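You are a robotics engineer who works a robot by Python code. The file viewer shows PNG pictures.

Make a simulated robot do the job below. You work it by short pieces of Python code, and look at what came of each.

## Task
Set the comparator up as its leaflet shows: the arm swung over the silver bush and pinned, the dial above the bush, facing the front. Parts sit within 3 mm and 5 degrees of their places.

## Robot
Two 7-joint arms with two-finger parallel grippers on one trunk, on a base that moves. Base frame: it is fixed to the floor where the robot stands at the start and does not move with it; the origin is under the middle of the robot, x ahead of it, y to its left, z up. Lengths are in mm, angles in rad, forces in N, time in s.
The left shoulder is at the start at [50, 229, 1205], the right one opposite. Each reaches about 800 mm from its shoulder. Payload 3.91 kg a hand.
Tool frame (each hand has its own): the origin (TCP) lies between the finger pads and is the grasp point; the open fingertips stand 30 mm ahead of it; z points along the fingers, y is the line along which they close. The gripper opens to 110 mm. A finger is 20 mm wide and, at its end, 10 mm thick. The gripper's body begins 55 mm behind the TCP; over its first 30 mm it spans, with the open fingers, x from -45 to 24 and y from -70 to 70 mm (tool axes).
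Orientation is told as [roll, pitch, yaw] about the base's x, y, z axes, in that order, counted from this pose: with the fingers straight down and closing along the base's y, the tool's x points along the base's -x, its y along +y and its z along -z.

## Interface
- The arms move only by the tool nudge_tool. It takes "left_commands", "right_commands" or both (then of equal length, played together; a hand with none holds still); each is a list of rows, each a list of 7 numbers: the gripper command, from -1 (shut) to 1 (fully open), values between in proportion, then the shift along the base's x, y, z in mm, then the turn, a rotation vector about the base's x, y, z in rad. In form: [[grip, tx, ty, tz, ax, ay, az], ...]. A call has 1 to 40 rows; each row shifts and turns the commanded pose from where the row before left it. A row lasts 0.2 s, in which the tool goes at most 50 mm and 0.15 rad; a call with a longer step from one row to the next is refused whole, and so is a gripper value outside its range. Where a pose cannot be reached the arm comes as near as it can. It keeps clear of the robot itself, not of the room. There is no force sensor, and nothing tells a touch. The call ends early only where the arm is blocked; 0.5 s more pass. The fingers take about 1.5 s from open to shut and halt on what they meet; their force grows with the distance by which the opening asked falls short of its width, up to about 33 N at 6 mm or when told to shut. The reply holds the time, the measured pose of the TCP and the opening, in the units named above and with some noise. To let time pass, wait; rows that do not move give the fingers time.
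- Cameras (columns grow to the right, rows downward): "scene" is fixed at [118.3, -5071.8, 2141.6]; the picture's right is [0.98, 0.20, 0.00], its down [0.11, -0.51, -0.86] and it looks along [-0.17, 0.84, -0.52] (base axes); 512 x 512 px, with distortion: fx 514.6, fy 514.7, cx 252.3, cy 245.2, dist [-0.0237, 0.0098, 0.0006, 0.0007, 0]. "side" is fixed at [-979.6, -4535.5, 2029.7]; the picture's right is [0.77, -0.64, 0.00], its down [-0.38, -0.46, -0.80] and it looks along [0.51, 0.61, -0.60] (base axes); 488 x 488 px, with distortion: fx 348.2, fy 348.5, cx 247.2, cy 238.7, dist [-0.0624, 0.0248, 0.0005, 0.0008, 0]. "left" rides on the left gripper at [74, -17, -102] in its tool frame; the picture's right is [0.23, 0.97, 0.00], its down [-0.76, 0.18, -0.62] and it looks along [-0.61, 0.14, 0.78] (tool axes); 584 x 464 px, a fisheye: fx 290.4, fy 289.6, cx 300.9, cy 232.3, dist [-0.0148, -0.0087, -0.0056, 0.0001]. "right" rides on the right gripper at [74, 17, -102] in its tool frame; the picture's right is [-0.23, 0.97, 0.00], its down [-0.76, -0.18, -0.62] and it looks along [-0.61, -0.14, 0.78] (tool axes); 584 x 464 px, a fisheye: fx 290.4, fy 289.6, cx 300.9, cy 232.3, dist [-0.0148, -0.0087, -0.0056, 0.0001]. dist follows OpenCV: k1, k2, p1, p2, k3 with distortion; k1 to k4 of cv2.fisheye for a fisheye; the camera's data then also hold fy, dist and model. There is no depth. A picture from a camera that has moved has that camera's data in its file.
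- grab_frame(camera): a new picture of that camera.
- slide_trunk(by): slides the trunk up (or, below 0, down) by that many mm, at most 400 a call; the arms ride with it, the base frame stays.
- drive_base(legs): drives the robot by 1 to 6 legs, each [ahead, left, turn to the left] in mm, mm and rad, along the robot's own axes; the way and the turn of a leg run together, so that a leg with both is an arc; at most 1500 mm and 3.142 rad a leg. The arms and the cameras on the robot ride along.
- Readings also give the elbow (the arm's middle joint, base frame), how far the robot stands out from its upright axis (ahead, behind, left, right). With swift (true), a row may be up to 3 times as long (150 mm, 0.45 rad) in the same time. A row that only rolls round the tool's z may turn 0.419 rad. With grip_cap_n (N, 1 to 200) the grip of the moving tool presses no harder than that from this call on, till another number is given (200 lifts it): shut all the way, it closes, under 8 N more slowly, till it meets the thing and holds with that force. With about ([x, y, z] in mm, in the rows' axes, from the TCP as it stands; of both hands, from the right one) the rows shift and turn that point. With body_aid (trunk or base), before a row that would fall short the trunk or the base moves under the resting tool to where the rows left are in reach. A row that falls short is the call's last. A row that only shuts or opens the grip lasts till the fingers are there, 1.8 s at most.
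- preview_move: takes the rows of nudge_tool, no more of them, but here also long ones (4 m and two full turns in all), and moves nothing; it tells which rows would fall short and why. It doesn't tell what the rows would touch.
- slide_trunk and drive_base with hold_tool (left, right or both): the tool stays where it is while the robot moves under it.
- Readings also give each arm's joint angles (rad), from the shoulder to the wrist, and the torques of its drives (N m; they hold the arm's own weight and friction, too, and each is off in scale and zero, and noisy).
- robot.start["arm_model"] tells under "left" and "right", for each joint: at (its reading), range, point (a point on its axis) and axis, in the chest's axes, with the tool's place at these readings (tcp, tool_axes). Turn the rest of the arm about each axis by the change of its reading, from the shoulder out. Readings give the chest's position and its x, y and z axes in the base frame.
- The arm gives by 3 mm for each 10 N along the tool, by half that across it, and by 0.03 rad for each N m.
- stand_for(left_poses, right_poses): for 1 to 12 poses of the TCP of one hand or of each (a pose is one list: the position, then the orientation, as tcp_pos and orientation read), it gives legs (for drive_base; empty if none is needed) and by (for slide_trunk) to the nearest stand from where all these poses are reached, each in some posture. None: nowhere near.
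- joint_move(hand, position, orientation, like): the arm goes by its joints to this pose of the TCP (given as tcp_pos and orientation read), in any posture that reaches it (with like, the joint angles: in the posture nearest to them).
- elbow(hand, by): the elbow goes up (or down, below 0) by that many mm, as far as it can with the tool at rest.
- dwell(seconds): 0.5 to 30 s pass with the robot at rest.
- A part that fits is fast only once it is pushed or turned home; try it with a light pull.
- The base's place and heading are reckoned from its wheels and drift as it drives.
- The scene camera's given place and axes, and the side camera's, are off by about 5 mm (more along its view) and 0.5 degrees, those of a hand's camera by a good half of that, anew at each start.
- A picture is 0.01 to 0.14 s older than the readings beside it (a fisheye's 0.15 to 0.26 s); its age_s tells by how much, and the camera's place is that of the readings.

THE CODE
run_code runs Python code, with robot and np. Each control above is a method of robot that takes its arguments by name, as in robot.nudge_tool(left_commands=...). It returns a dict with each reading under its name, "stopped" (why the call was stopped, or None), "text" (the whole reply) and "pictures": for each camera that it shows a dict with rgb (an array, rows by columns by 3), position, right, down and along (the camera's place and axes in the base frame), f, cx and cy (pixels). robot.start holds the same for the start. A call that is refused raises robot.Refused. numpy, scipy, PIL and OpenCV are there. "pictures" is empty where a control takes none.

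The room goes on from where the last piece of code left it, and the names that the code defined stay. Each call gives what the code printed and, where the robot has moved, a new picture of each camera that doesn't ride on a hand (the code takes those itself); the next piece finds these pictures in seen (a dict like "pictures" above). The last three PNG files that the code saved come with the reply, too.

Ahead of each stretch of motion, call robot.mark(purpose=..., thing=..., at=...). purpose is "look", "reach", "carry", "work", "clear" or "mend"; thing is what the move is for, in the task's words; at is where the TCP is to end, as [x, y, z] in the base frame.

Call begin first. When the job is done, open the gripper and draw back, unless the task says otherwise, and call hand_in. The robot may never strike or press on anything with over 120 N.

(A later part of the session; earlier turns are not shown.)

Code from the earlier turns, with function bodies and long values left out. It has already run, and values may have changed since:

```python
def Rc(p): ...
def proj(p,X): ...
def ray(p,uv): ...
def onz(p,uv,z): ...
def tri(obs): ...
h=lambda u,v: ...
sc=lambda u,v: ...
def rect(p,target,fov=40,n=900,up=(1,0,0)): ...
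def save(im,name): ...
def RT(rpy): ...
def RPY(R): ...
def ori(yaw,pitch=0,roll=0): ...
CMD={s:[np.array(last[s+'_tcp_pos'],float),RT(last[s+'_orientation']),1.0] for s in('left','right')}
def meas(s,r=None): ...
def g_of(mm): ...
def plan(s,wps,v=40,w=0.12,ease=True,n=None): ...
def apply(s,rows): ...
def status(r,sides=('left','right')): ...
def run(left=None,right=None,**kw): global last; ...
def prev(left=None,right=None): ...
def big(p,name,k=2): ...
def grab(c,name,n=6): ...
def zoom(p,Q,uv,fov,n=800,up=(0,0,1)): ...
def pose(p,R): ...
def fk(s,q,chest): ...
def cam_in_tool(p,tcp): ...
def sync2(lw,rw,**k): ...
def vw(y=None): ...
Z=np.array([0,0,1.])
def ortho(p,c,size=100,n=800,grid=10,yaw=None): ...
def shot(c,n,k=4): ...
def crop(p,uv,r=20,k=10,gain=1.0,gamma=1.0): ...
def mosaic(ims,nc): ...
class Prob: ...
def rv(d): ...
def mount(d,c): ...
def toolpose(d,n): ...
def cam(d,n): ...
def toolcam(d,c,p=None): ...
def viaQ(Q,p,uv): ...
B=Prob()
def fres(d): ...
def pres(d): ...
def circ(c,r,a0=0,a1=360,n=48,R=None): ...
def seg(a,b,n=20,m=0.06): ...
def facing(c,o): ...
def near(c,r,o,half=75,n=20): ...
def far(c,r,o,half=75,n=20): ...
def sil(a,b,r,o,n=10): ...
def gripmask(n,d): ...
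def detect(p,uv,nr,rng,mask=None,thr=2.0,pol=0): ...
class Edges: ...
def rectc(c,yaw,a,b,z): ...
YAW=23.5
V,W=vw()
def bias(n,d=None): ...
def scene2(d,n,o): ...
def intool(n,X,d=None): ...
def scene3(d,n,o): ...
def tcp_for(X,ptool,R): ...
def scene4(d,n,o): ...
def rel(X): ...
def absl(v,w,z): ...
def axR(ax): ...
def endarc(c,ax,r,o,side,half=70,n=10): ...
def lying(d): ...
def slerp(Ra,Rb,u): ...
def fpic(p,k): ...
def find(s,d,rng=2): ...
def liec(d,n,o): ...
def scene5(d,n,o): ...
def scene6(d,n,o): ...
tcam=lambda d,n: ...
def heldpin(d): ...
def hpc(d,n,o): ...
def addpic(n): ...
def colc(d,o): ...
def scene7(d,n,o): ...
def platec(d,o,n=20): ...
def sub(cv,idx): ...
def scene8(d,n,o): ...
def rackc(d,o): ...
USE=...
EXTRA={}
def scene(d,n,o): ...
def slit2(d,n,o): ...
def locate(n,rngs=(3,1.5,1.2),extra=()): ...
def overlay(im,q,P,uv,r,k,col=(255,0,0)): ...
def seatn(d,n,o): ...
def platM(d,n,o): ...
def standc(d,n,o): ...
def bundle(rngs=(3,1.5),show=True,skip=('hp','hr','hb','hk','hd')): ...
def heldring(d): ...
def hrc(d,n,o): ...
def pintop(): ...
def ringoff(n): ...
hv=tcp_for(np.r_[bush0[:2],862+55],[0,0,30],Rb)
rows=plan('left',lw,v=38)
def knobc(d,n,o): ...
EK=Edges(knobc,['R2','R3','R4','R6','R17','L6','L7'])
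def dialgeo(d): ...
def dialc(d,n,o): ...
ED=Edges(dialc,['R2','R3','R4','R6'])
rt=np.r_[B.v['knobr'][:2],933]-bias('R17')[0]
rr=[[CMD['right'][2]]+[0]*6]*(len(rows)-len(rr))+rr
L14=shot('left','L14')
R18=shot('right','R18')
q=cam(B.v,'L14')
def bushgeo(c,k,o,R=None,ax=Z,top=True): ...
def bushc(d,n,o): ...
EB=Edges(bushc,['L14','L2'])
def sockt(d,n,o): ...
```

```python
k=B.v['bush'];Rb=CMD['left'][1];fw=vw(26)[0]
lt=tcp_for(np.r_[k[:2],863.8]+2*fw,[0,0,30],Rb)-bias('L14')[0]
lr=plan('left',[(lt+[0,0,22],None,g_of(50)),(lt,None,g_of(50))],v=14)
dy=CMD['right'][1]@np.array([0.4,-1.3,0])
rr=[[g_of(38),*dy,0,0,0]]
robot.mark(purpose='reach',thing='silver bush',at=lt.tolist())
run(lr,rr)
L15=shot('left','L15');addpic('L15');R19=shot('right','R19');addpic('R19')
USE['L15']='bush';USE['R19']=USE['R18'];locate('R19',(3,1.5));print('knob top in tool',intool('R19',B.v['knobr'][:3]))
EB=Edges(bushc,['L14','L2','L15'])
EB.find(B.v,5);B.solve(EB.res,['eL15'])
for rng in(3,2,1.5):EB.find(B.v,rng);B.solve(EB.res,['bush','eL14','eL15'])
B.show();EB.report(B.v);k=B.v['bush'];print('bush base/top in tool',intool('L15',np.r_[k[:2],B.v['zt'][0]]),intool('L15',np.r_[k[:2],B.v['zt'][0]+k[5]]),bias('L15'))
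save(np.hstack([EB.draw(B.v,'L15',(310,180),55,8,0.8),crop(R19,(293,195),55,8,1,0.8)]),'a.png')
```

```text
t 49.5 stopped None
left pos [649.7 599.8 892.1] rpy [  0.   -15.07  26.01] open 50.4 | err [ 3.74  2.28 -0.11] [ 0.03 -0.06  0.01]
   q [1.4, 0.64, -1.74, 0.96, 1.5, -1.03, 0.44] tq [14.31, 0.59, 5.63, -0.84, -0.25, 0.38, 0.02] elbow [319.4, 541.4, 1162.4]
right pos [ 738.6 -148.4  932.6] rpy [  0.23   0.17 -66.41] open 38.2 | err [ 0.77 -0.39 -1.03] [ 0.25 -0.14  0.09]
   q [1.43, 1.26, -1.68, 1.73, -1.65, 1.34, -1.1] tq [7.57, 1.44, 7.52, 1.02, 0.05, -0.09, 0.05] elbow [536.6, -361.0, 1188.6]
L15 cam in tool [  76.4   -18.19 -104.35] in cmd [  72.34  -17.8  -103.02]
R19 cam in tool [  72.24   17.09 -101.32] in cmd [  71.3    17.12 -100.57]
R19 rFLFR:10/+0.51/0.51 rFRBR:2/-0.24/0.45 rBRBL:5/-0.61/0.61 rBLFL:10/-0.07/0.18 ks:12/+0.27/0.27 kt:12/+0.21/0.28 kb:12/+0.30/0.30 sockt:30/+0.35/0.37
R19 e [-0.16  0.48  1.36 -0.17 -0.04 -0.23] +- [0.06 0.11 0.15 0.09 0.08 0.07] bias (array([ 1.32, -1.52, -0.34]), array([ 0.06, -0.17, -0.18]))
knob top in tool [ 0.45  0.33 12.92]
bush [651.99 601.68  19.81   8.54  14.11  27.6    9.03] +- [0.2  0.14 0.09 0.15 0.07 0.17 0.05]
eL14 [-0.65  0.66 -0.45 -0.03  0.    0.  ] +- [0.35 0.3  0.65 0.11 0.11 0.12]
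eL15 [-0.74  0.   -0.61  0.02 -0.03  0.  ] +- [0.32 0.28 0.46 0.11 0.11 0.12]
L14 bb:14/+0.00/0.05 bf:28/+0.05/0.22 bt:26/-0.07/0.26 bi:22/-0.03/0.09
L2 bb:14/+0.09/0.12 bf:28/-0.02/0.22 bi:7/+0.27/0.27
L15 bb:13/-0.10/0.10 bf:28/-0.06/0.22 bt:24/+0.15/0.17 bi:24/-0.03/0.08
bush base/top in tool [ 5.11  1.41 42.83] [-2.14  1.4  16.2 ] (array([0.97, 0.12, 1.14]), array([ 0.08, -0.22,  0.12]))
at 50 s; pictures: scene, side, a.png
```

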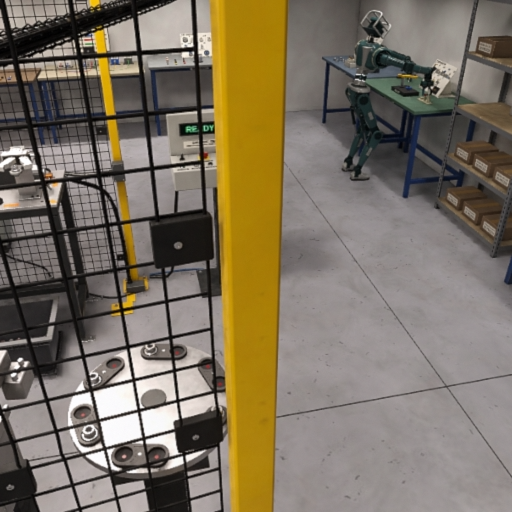

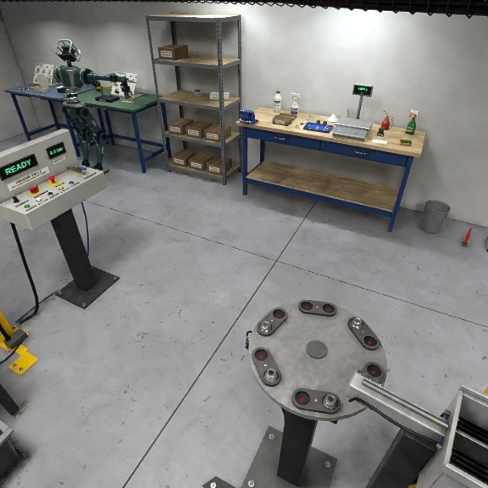

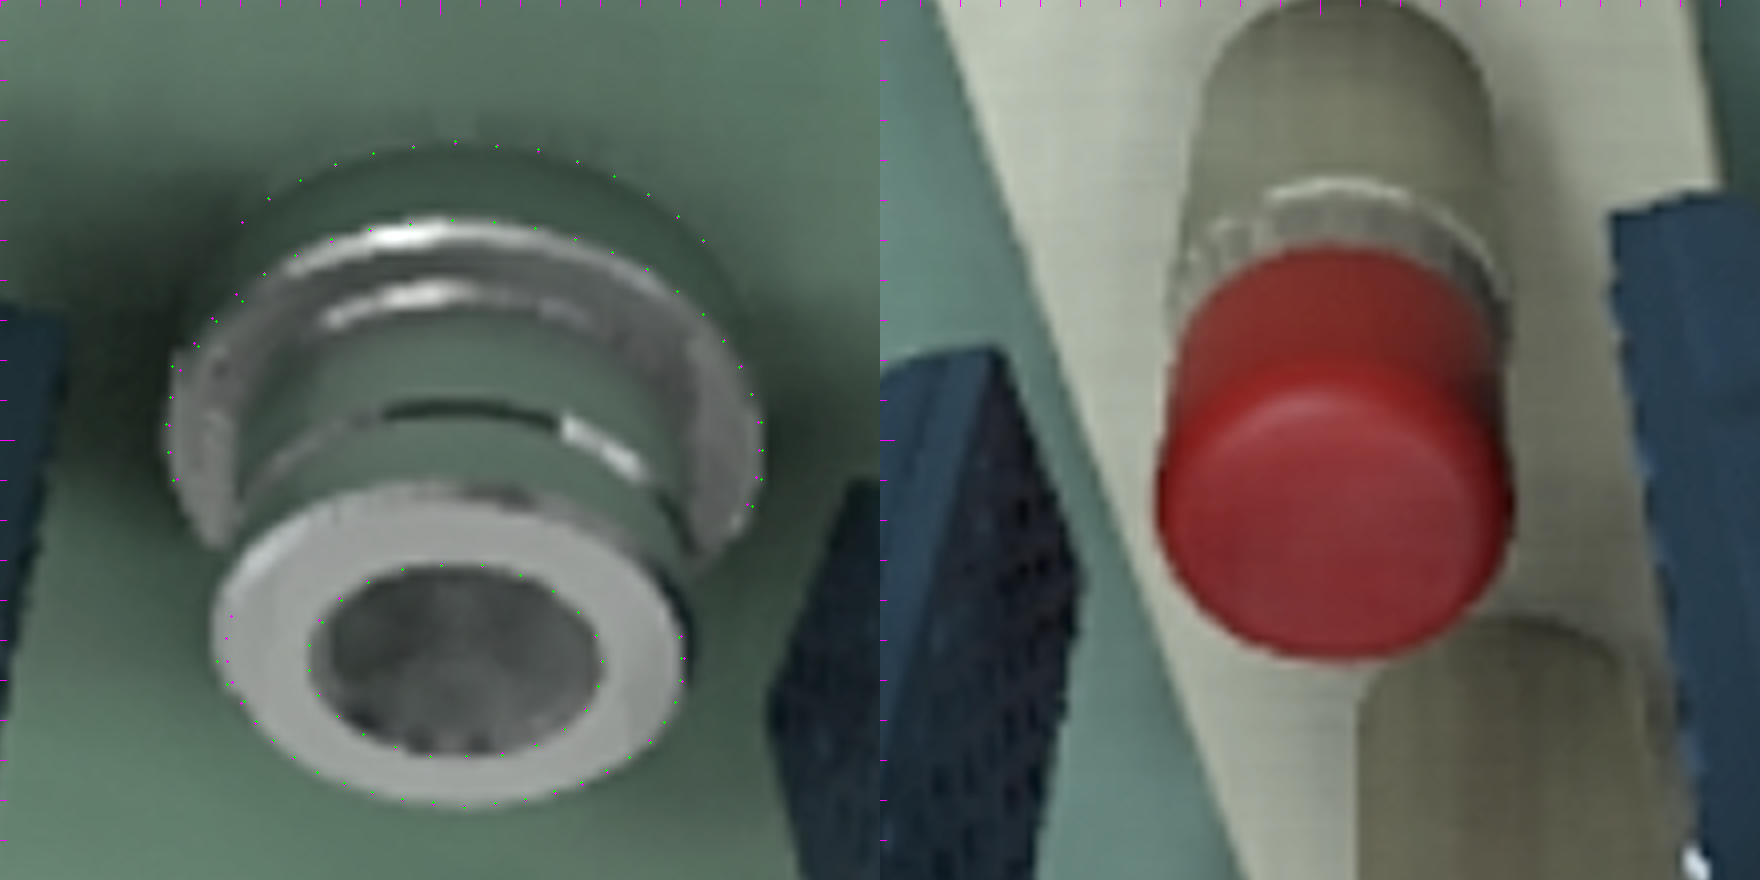

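```python
robot.mark(purpose='reach',thing='silver bush and red pin',at=CMD['left'][0].tolist())
run([[-1,0,0,0,0,0,0]]*2,[[-1,0,0,0,0,0,0]]*2)
L16=shot('left','L16');addpic('L16');R20=shot('right','R20');addpic('R20')
B.add('ring',[*B.v['seat2'][:2],B.v['seat2'][2]+14],[2,2,3]);B.add('stand',pintop()+[0,0.8,0],[2,2,0.4])
def ringc(d,n,o):
    c=d['ring'];r=d['blue2'][3];th=d['blue2'][2]-d['zt'][0]
    return {'ro':circ(c,r,n=40),'rb':near(c-[0,0,th],r,o,45,14)}
def standc(d,n,o):
    b=d['stand'];f=({'nomask':1},)
    return {'stt':far(b-[0,0,1.3],7.5,o,85,20)+f}
EXTRA['ring']=ringc;USE['L13']='platM rack sock col ring'
EP=Edges(lambda d,n,o:{**ringc(d,n,o),**standc(d,n,o)},['L13'])
for rng in(3,2,1.5):EP.find(B.v,rng);B.solve(EP.res,['ring','stand'])
B.show();EP.report(B.v);print(rel(B.v['ring']),rel(B.v['stand']))
save(EP.draw(B.v,'L13',(310,190),60,8,0.7),'a.png');save(np.hstack([crop(L16,(310,180),55,8,1,0.8),crop(R20,(293,195),55,8,1,0.8)]),'b.png')
```

```text
t 50.5 stopped None
left pos [649.6 599.7 891.7] rpy [  0.   -15.13  26.01] open 29.3 | err [ 3.64  2.18 -0.51] [ 0.06 -0.11  0.01]
   q [1.4, 0.64, -1.74, 0.96, 1.5, -1.03, 0.44] tq [15.17, 1.23, 5.88, -0.59, -0.07, 0.32, 0.03] elbow [319.4, 541.4, 1162.4]
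right pos [ 738.6 -148.4  932.6] rpy [  0.23   0.17 -66.41] open 20.1 | err [ 0.77 -0.39 -1.03] [ 0.25 -0.14  0.09]
   q [1.43, 1.26, -1.68, 1.73, -1.65, 1.34, -1.1] tq [7.7, 1.52, 7.34, 1.55, 0.04, -0.08, 0.03] elbow [536.6, -361.0, 1188.6]
L16 cam in tool [  76.25  -18.33 -104.41] in cmd [  72.52  -17.98 -102.66]
R20 cam in tool [  72.33   17.13 -101.22] in cmd [  71.39   17.16 -100.47]
ring [602.69  63.35 921.03] +- [0.06 0.06 0.15]
stand [603.57  63.78 937.68] +- [0.25 0.2  0.39]
L13 ro:40/-0.11/0.26 rb:14/+0.17/0.17 stt:18/-0.22/0.28
[ -0.95  -0.21 921.03] [  0.03  -0.17 937.68]
at 51 s; pictures: scene, side, a.png, b.png
```

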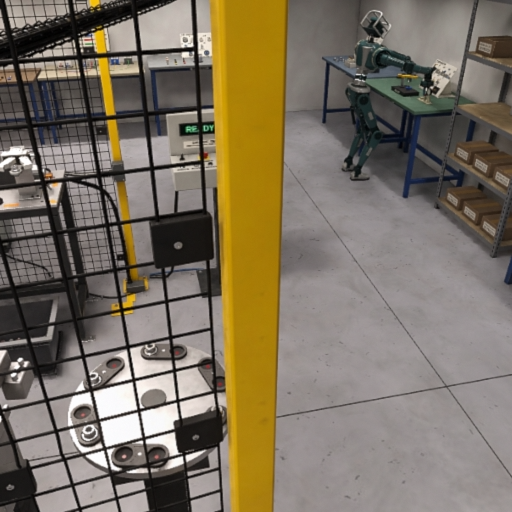

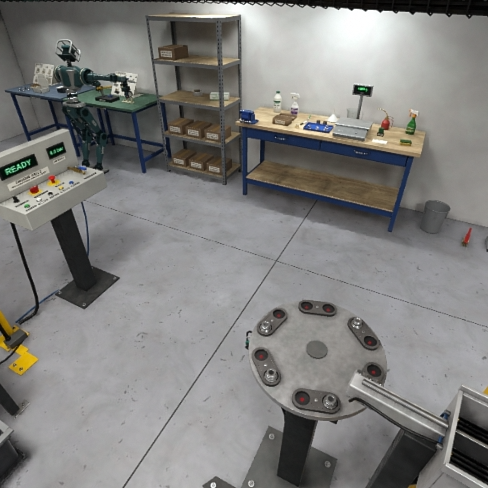

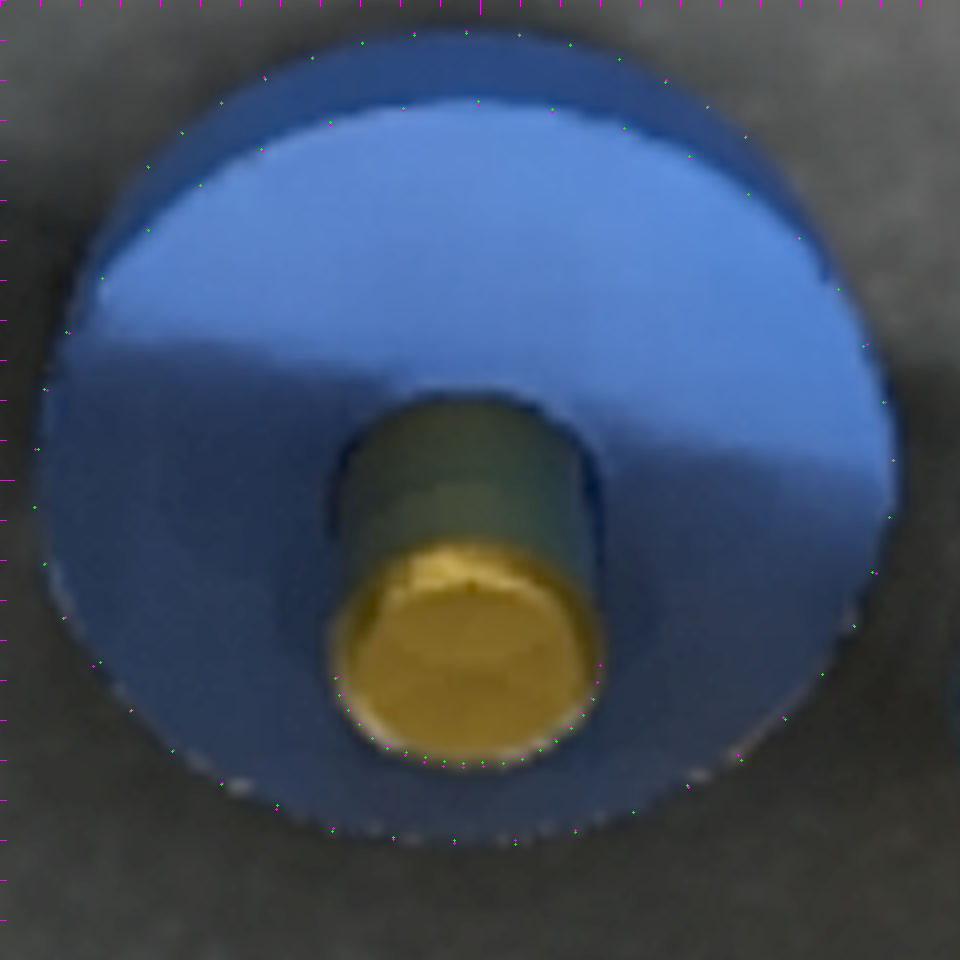

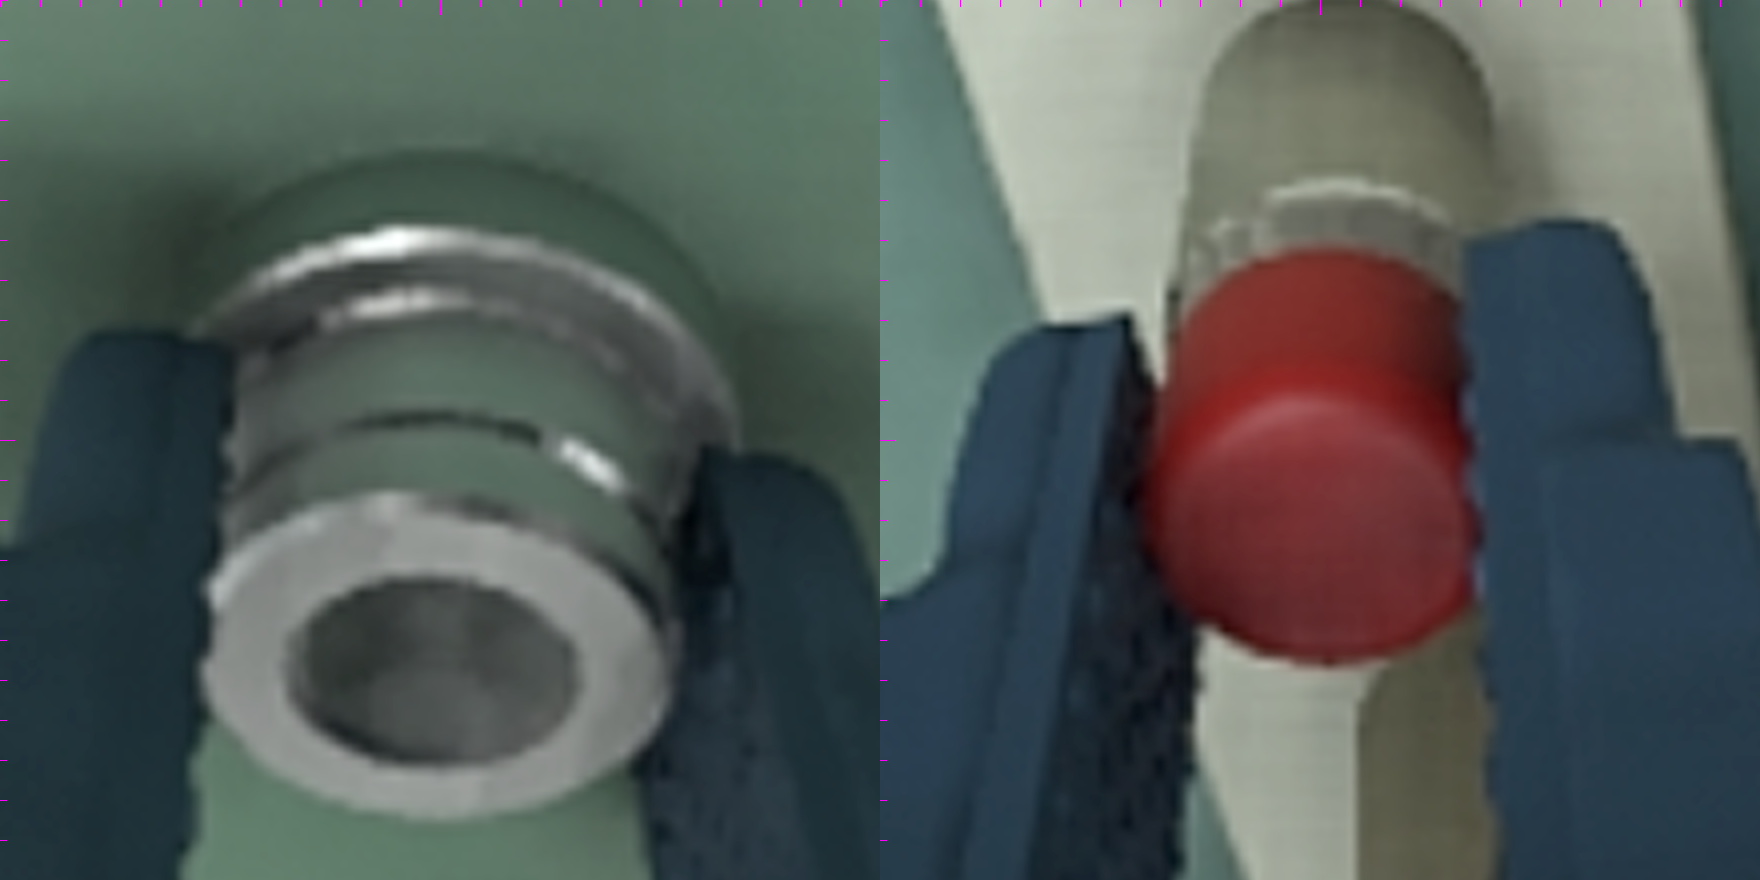

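```python
bt=intool('L15',np.r_[k[:2],B.v['zt'][0]]);B.add('hb',[bt[0]-0.3,0,bt[2]-0.4,-15.2],[0.6,0.7,0.5,0.7])
def heldbush(d):
    x=d['hb'];R=rv([0,x[3],0])@np.diag([1.,1,1]);ax=-(rv([0,-x[3],0])[:,2]);return x[:3],ax
def hbc(d,n,o):
    c,ax=heldbush(d);R=axR(ax);k=d['bush'][2:];f=({'nomask':1},)
    return {'bb':endarc(c+0.3*ax,ax,k[0],o,1,35,12)+({'nomask':1,'w':.6},),'bf':endarc(c+k[1]*ax,ax,k[0],o,1,40,14)+f,'bt':endarc(c+k[3]*ax,ax,k[2],o,-1,55,16)+f,'bi':circ(c+k[3]*ax,k[4],0,360,24,R)+f}
print(heldbush(B.v))
EHB=Edges(hbc,['L16'],tcam)
for rng in(3,1.5):EHB.find(B.v,rng);B.solve(EHB.res,['hb'])
B.show();EHB.report(B.v)
c,ax=heldbush(B.v);Rb=CMD['left'][1];print(Rb@ax)
hv=tcp_for(B.v['stand']+[0,0,12],c,Rb)-np.array([1.9,-3.0,-0.5])
l0=CMD['left'][0].copy();print(rel(l0),rel(hv))
lw=[(l0+[0,0,35],None,-1),(absl(200,440,1000),None,-1),(absl(40,260,1078),None,-1),(absl(-8,120,1080),None,-1),(absl(-12,40,1066),None,-1),(hv+[0,0,35]+4*W,None,-1),(hv,None,-1)]
lr=[[-1,0,0,3,0,0,0],[-1,0,0,7,0,0,0]]
CMD['left'][0]=l0+[0,0,10];lr+=plan('left',lw,v=33);CMD['left'][0]=l0
robot.mark(purpose='carry',thing='silver bush',at=hv.tolist())
run(lr)
L17=shot('left','L17');addpic('L17');big(L17,'left.png')
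```

```text
(array([ 4.81,  0.  , 42.43]), array([-0.26, -0.  , -0.97]))
hb [  4.81   0.03  41.63 -15.41] +- [0.15 0.06 0.18 0.26]
L16 bb:12/-0.06/0.08 bf:14/-0.06/0.11 bt:16/-0.01/0.11 bi:24/-0.02/0.11
[0.01 0.   1.  ]
[251.73 472.39 892.21] [ -6.63   3.04 991.64]
t 56.0 stopped None
left pos [599.   66.5 992.1] rpy [  0.11 -14.95  25.95] open 29.3 | err [2.82 2.43 0.46] [ 0.08  0.09 -0.02]
   q [1.68, -0.22, -1.77, 1.48, 1.44, -1.41, 1.78] tq [11.53, 1.59, 7.12, -1.16, -0.41, 0.12, 0.08] elbow [451.6, 319.1, 1236.8]
L17 cam in tool [  75.02  -20.08 -103.09] in cmd [  71.36  -19.26 -102.63]
at 56 s; pictures: scene, side, left.png
```

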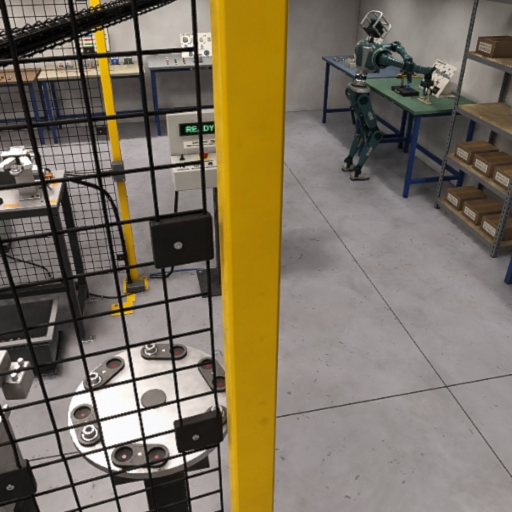

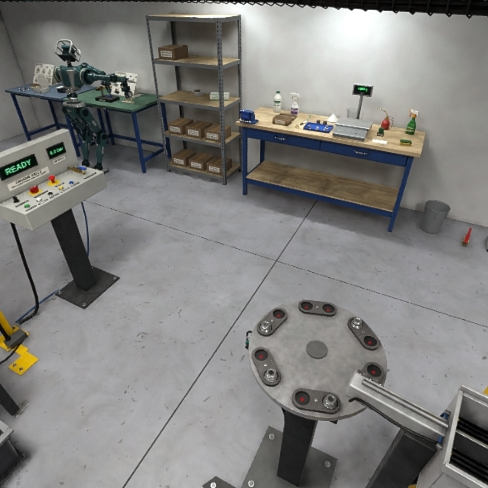

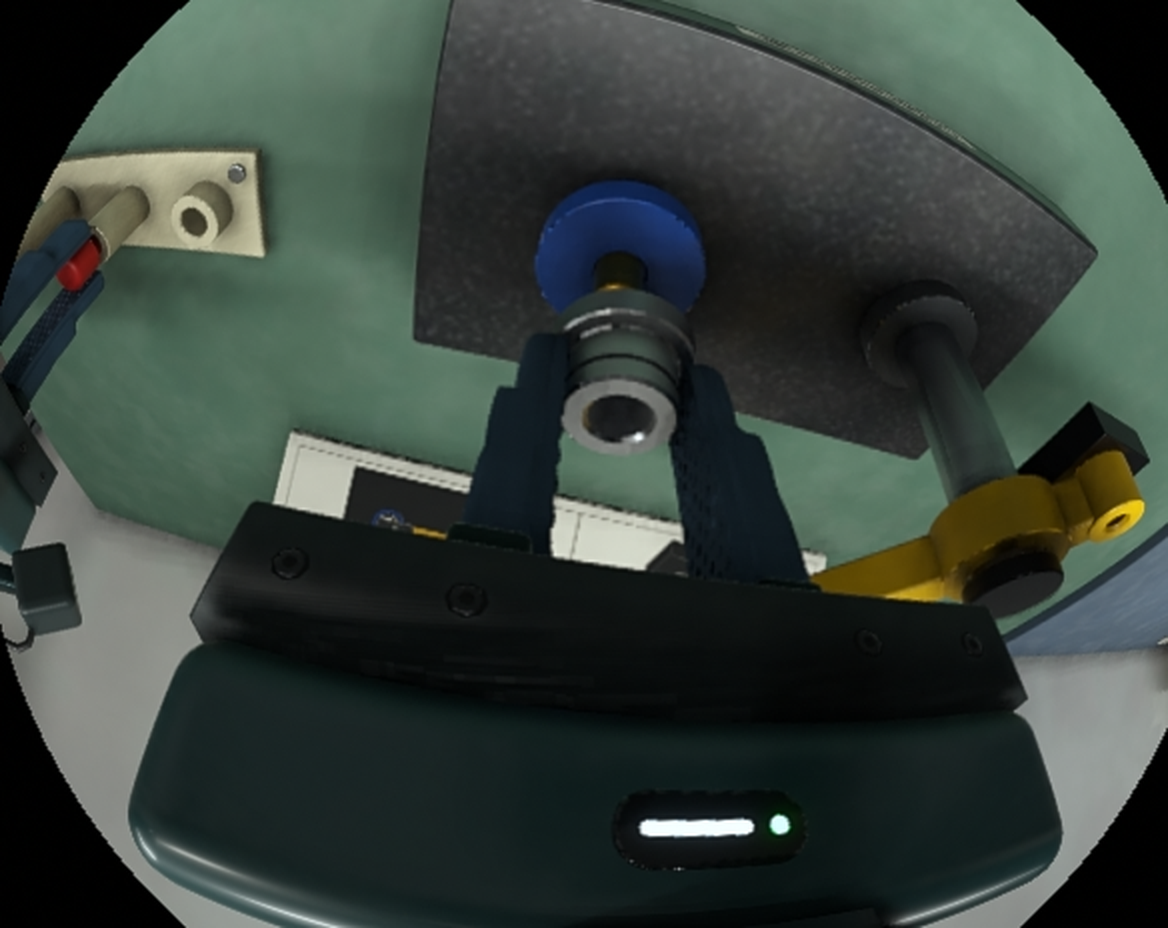

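```python
def ringn(d,n,o):
    c=d['ring'];r=d['blue2'][3];th=d['blue2'][2]-d['zt'][0]
    return {'ro':near(c,r,o,110,30),'rb':near(c-[0,0,th],r,o,45,14)}
EXTRA['ringn']=ringn;USE['L17']='platM rack sock col ringn'
E1=locate('L17',(5,3,1.5))
EHB=Edges(hbc,['L17'],tcam);hb0=B.v['hb'].copy()
for rng in(2,1.5):EHB.find(B.v,rng);B.solve(EHB.res,['hb'])
B.show();EHB.report(B.v)
def bushoff(n):
    pt,Rt=toolpose(B.v,n);c,ax=heldbush(B.v);return pt+Rt@c-B.v['stand'],Rt@ax*57.3
print(bushoff('L17'))
im=E1.draw(B.v,'L17',(310,160),75,6,0.6);q=cam(B.v,'L17')
overlay(im,q,circ(B.v['stand']-[0,0,1.3],7.5)[0],(310,160),75,6,(255,255,0));overlay(im,q,circ(np.r_[B.v['stand'][:2],921],7.5)[0],(310,160),75,6,(255,255,0))
save(np.hstack([im,EHB.draw(B.v,'L17',(310,185),50,9,0.6)]),'a.png')
```

```text
L17 rFLFR:7/-0.24/0.24 rBRBL:6/+0.08/0.08 rBLFL:10/-0.76/0.76 sockb:14/+0.11/0.14 sockt:20/+0.46/0.46 shaft:12/-0.17/0.21 flb:7/+0.29/0.29 flt:10/-0.15/0.44 shb:8/-0.04/0.72 pFRBR:19/-0.01/0.07 pBLFL:12/+0.00/0.15 pBRBL:8/+0.06/0.11 ro:29/-0.32/0.34 rb:14/+0.21/0.21
L17 e [-0.78  0.55  1.16  0.08  0.13  0.09] +- [0.09 0.08 0.08 0.04 0.05 0.03] bias (array([ 2.27, -0.3 ,  2.46]), array([0.16, 0.18, 0.11]))
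hb [  4.78   0.07  41.81 -15.59] +- [0.15 0.06 0.19 0.26]
L17 bb:9/+0.05/0.17 bf:13/-0.09/0.09 bt:15/+0.13/0.17 bi:23/-0.00/0.13
(array([ 0.28,  2.89, 14.78]), array([ 0.71,  0.11, 57.3 ]))
at 56 s; pictures: a.png
```

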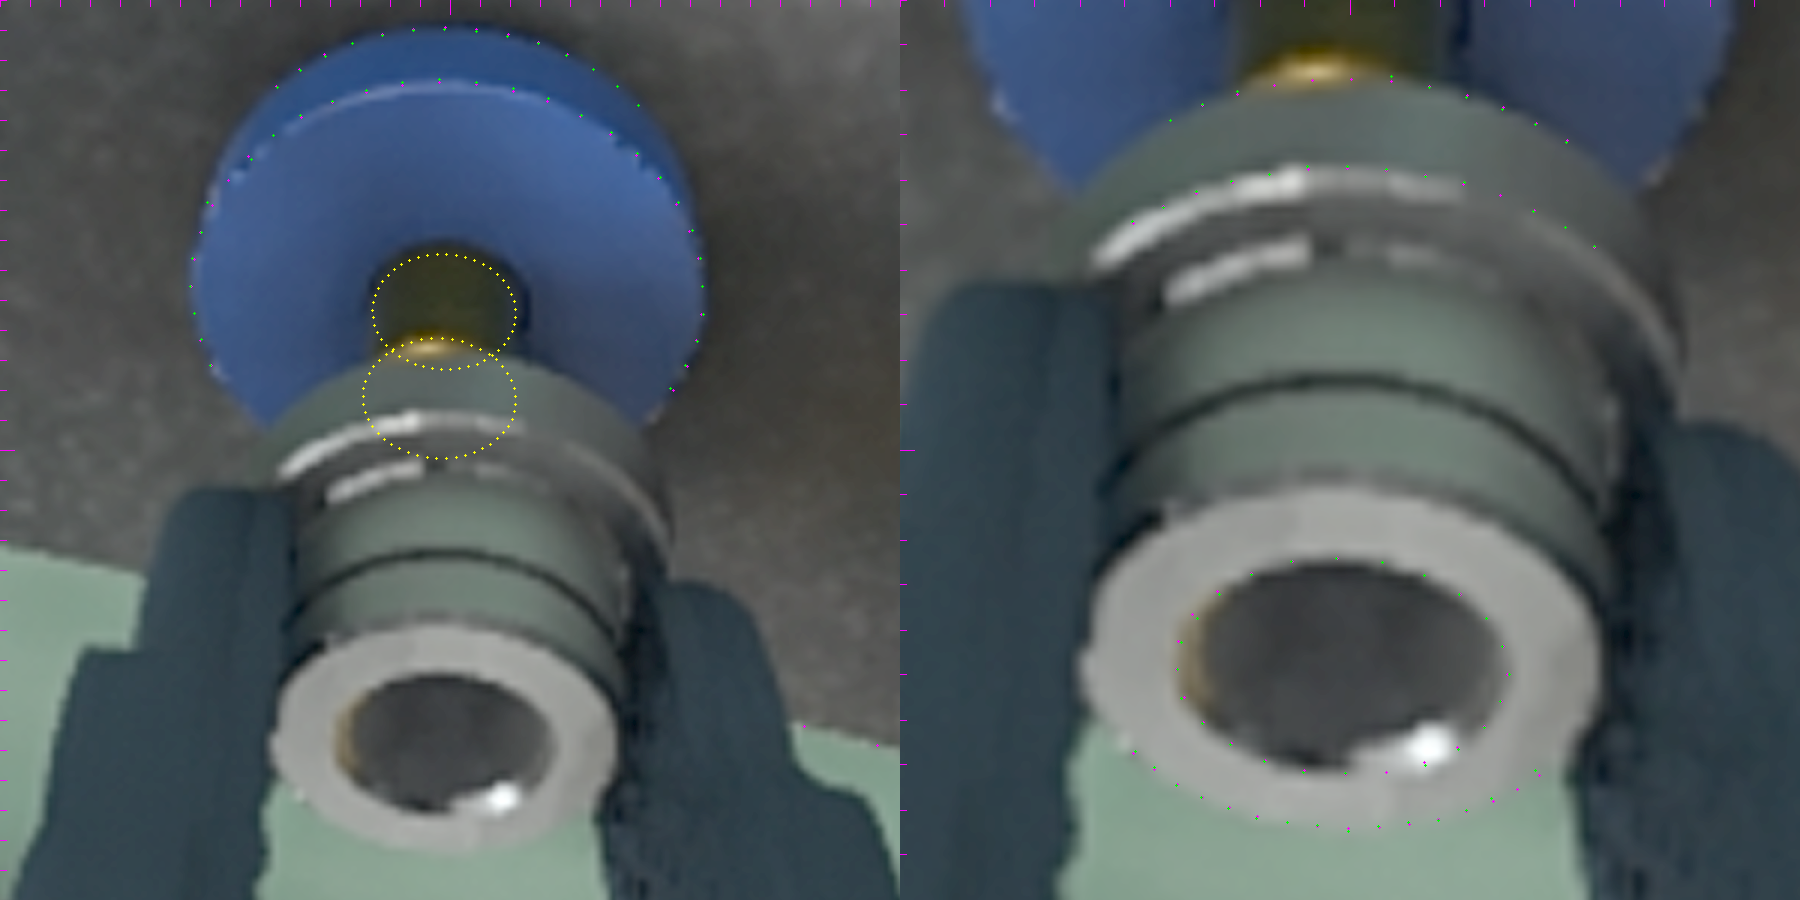

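```python
B.v['hb']=(hb0+B.v['hb'])/2
off=bushoff('L17')[0];t=CMD['left'][0]-off*[1,0.85,1]+[0,0,3]
robot.mark(purpose='carry',thing='silver bush',at=t.tolist())
run(left=plan('left',[(t,None,-1)],v=5,ease=False))
L18=shot('left','L18');addpic('L18');USE['L18']=USE['L17'];E1=locate('L18',(4,2,1.5))
print(bushoff('L18'))
im=E1.draw(B.v,'L18',(310,165),75,6,0.6);q=cam(B.v,'L18')
overlay(im,q,circ(np.r_[B.v['stand'][:2],921],7.5)[0],(310,165),75,6,(255,255,0));save(im,'a.png')
```

```text
t 56.8 stopped None
left pos [597.8  62.8 980.3] rpy [  0.11 -14.95  25.95] open 29.3 | err [1.88 1.16 0.53] [ 0.08  0.09 -0.02]
   q [1.66, -0.23, -1.79, 1.48, 1.42, -1.4, 1.79] tq [11.96, 0.72, 7.16, -1.41, -0.36, 0.13, 0.04] elbow [454.2, 315.5, 1228.4]
L18 cam in tool [  74.35  -18.95 -102.18] in cmd [  72.02  -18.87 -102.15]
L18 rFLFR:7/-0.18/0.18 rBRBL:6/+0.06/0.06 rBLFL:10/-0.90/0.90 sockb:14/+0.18/0.20 sockt:20/+0.41/0.41 shaft:13/-0.15/0.15 flb:9/+0.38/0.38 flt:10/-0.36/0.47 shb:5/+0.65/0.65 pFRBR:19/+0.08/0.16 pBLFL:12/+0.02/0.19 pBRBL:8/+0.05/0.10 ro:27/-0.47/0.50 rb:14/+0.08/0.10
L18 e [ 0.15  0.91  3.24  0.06  0.13 -0.  ] +- [0.08 0.08 0.08 0.04 0.05 0.03] bias (array([2.36, 0.26, 3.75]), array([0.09, 0.25, 0.12]))
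(array([0.04, 0.94, 4.28]), array([ 0.7 ,  0.13, 57.3 ]))
at 57 s; pictures: scene, side, a.png
```

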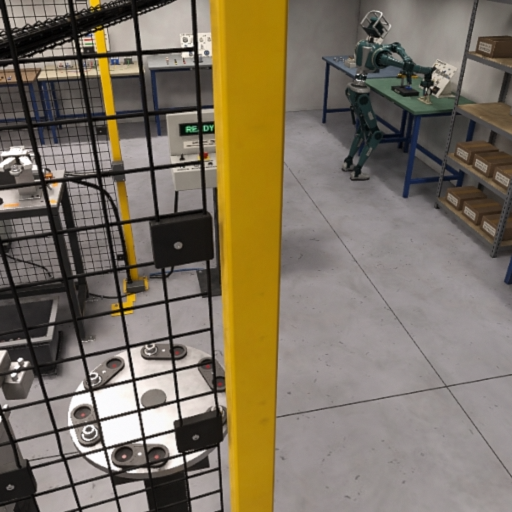

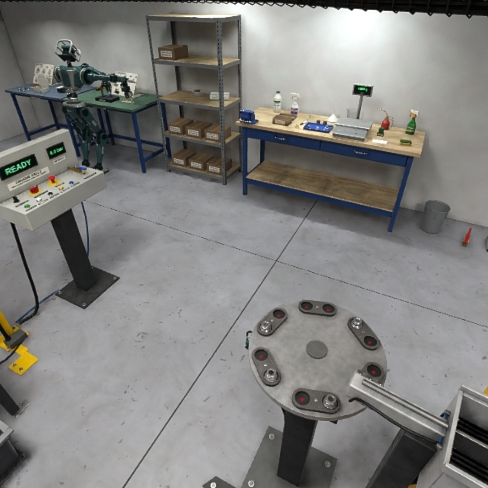

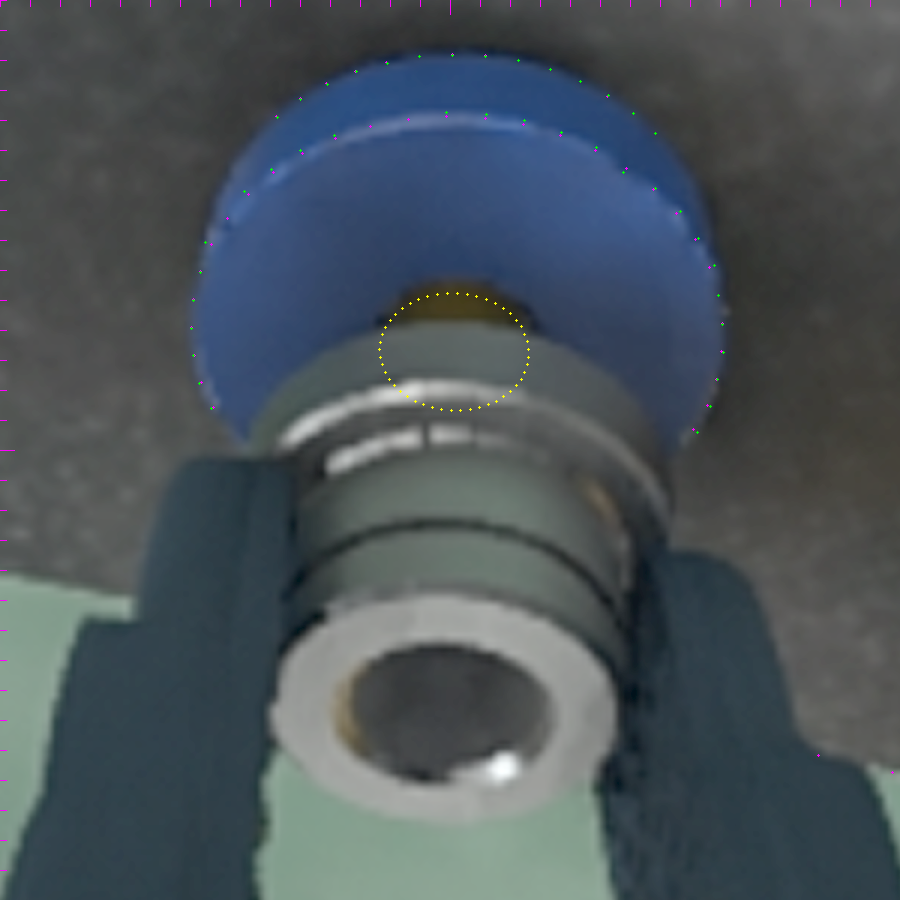

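```python
robot.mark(purpose='carry',thing='silver bush',at=(CMD['left'][0]+[0,-0.9,-21]).tolist())
run(left=[[-1,-0.2,-0.9,-1.5,0,0,0]]+[[-1,0,0,-2.6,0,0,0]]*4)
L19=shot('left','L19');addpic('L19');USE['L19']=USE['L17'];E1=locate('L19',(4,2,1.5))
print(bushoff('L19'))
save(np.hstack([crop(L18,(310,175),65,7,1,0.6),crop(L19,(310,175),65,7,1,0.6)]),'a.png')
```

```text
t 58.3 stopped None
left pos [598.5  61.1 967.6] rpy [  0.17 -15.07  25.95] open 29.3 | err [ 2.78  0.36 -0.27] [ 0.18  0.01 -0.  ]
   q [1.64, -0.24, -1.82, 1.46, 1.4, -1.37, 1.8] tq [11.51, -0.31, 7.11, -0.67, -0.2, 0.12, 0.02] elbow [455.1, 312.2, 1224.1]
L19 cam in tool [  74.5   -18.94 -103.79] in cmd [  72.14  -20.08 -102.7 ]
L19 rFLFR:6/-0.42/0.42 rBRBL:7/+0.13/0.17 rBLFL:10/-0.67/0.67 sockb:14/+0.16/0.16 sockt:19/+0.53/0.53 shaft:14/-0.14/0.16 flb:8/+0.44/0.44 flt:9/-0.34/0.34 shb:6/+0.47/0.59 pFRBR:19/+0.18/0.18 pBLFL:12/+0.04/0.22 pBRBL:7/-0.09/0.10 ro:24/+0.34/0.50 rb:14/-0.44/0.47
L19 e [-0.44  0.23 -0.12  0.07  0.11  0.04] +- [0.07 0.07 0.08 0.04 0.05 0.03] bias (array([ 2.22, -1.56,  1.09]), array([0.17, 0.14, 0.14]))
(array([ -0.22,  -1.72, -10.26]), array([ 0.59,  0.06, 57.3 ]))
at 58 s; pictures: scene, side, a.png
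```

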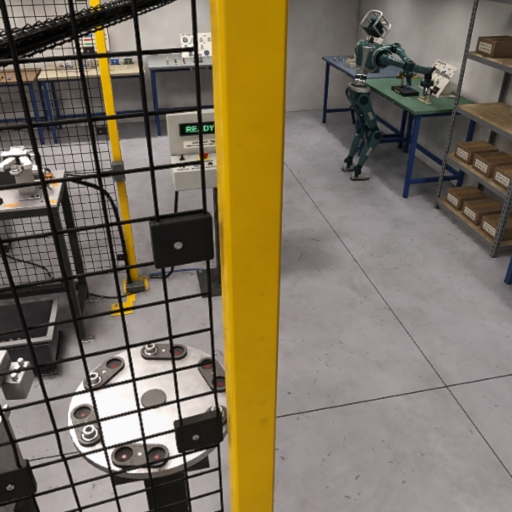

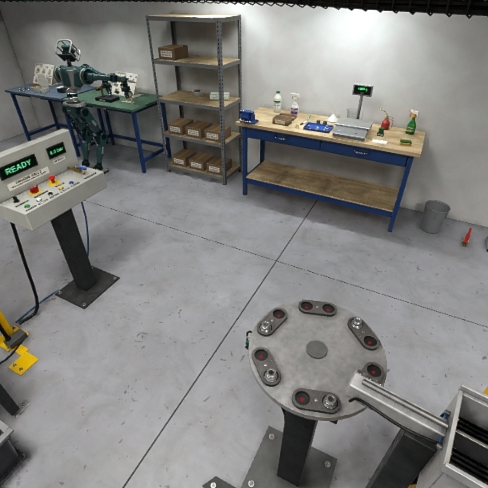

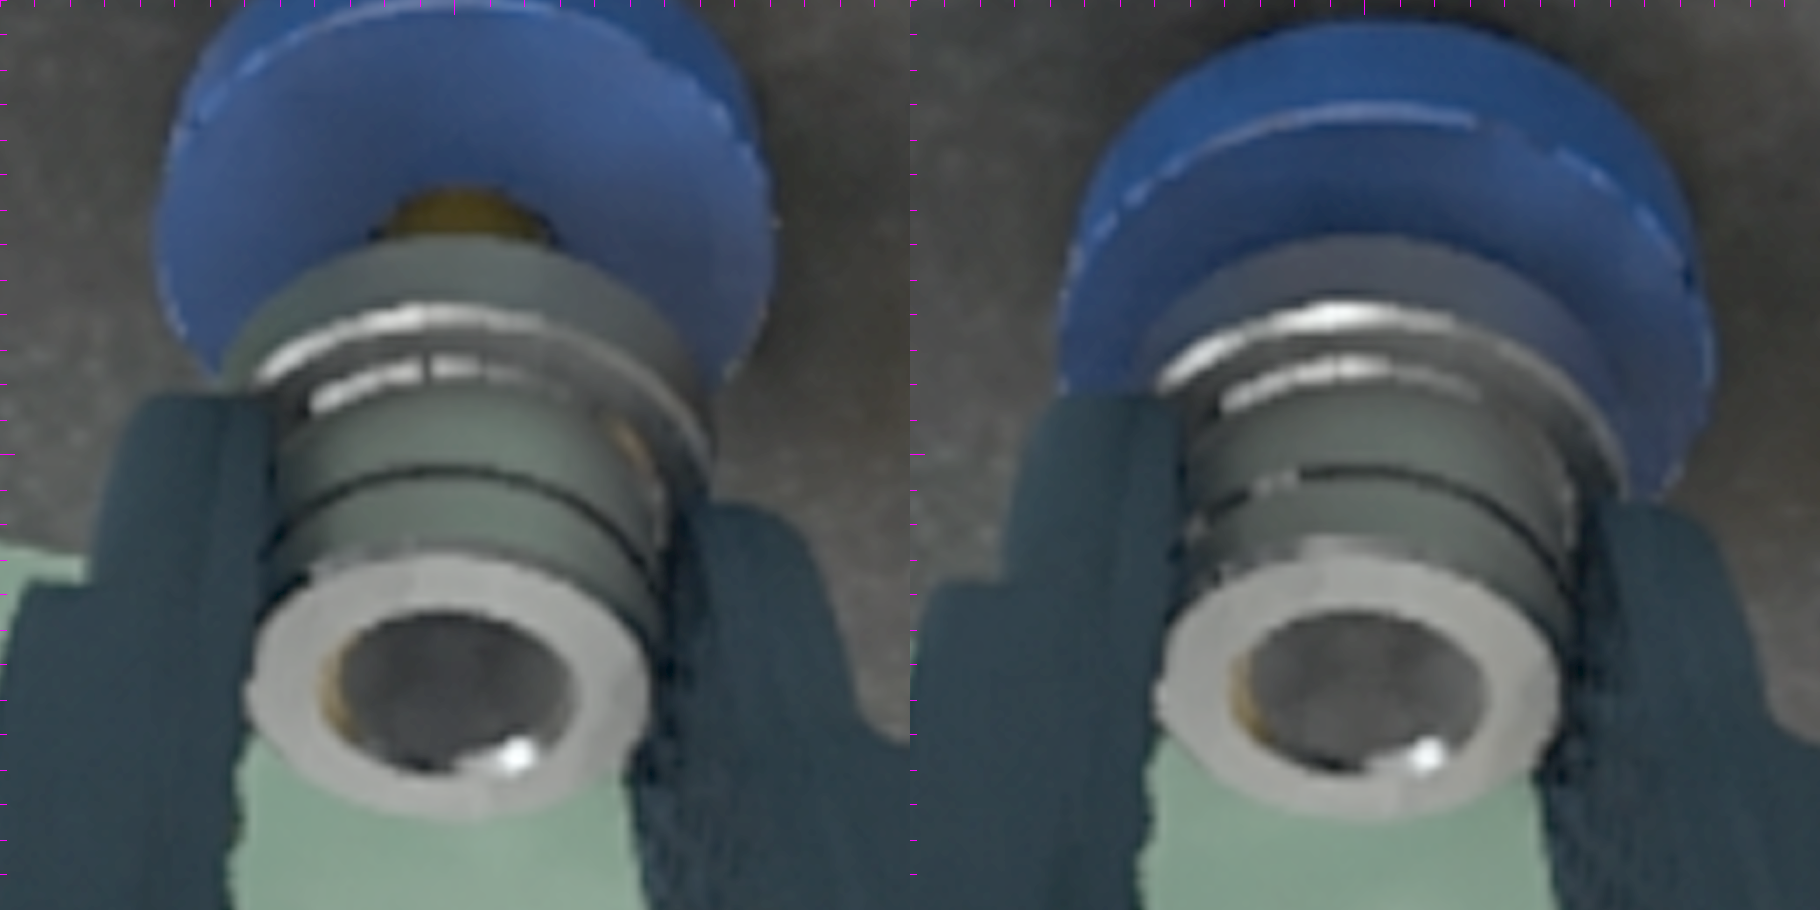

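```python
robot.mark(purpose='work',thing='silver bush',at=(CMD['left'][0]+[0,1,-7]).tolist())
run(left=[[-1,0.1,1.1,-2,0,0,0],[-1,0,0.1,-3,0,0,0]]+[[-1,0,0,-3.4,0,0,0]]*3)
L20=shot('left','L20');addpic('L20');USE['L20']='platM rack sock col';E1=locate('L20',(4,2,1.5))
print(bushoff('L20'),'ring top',B.v['ring'][2]-B.v['stand'][2])
save(np.hstack([crop(L19,(310,175),65,7,1,0.6),crop(L20,(310,175),65,7,1,0.6)]),'a.png')
```

```text
t 59.5 stopped None
left pos [596.8  62.6 961.5] rpy [ -0.11 -15.36  26.13] open 29.3 | err [0.98 0.66 8.83] [ 0.06 -0.37  0.1 ]
   q [1.62, -0.24, -1.83, 1.46, 1.38, -1.36, 1.81] tq [4.96, 0.77, 0.75, -0.34, 0.43, 0.47, 0.04] elbow [452.3, 312.1, 1223.4]
L20 cam in tool [  74.05  -19.16 -103.16] in cmd [  71.24  -19.01 -110.95]
L20 rFLFR:6/-0.52/0.52 rBRBL:6/+0.26/0.28 rBLFL:10/-0.95/0.95 sockb:14/+0.07/0.07 sockt:20/+0.43/0.43 shaft:13/-0.22/0.22 flb:8/+0.19/0.19 flt:9/-0.24/0.56 shb:5/+0.18/0.26 pFRBR:20/+0.05/0.08 pBLFL:12/+0.01/0.16 pBRBL:7/-0.10/0.12
L20 e [-0.12  0.05 -0.58  0.07  0.14  0.09] +- [0.1  0.1  0.08 0.05 0.05 0.03] bias (array([ 1.59, -1.41,  9.44]), array([ 0.21, -0.24,  0.1 ]))
(array([ -0.48,  -0.34, -17.08]), array([ 0.21,  0.01, 57.3 ])) ring top -16.64592625032583
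at 60 s; pictures: scene, side, a.png
```

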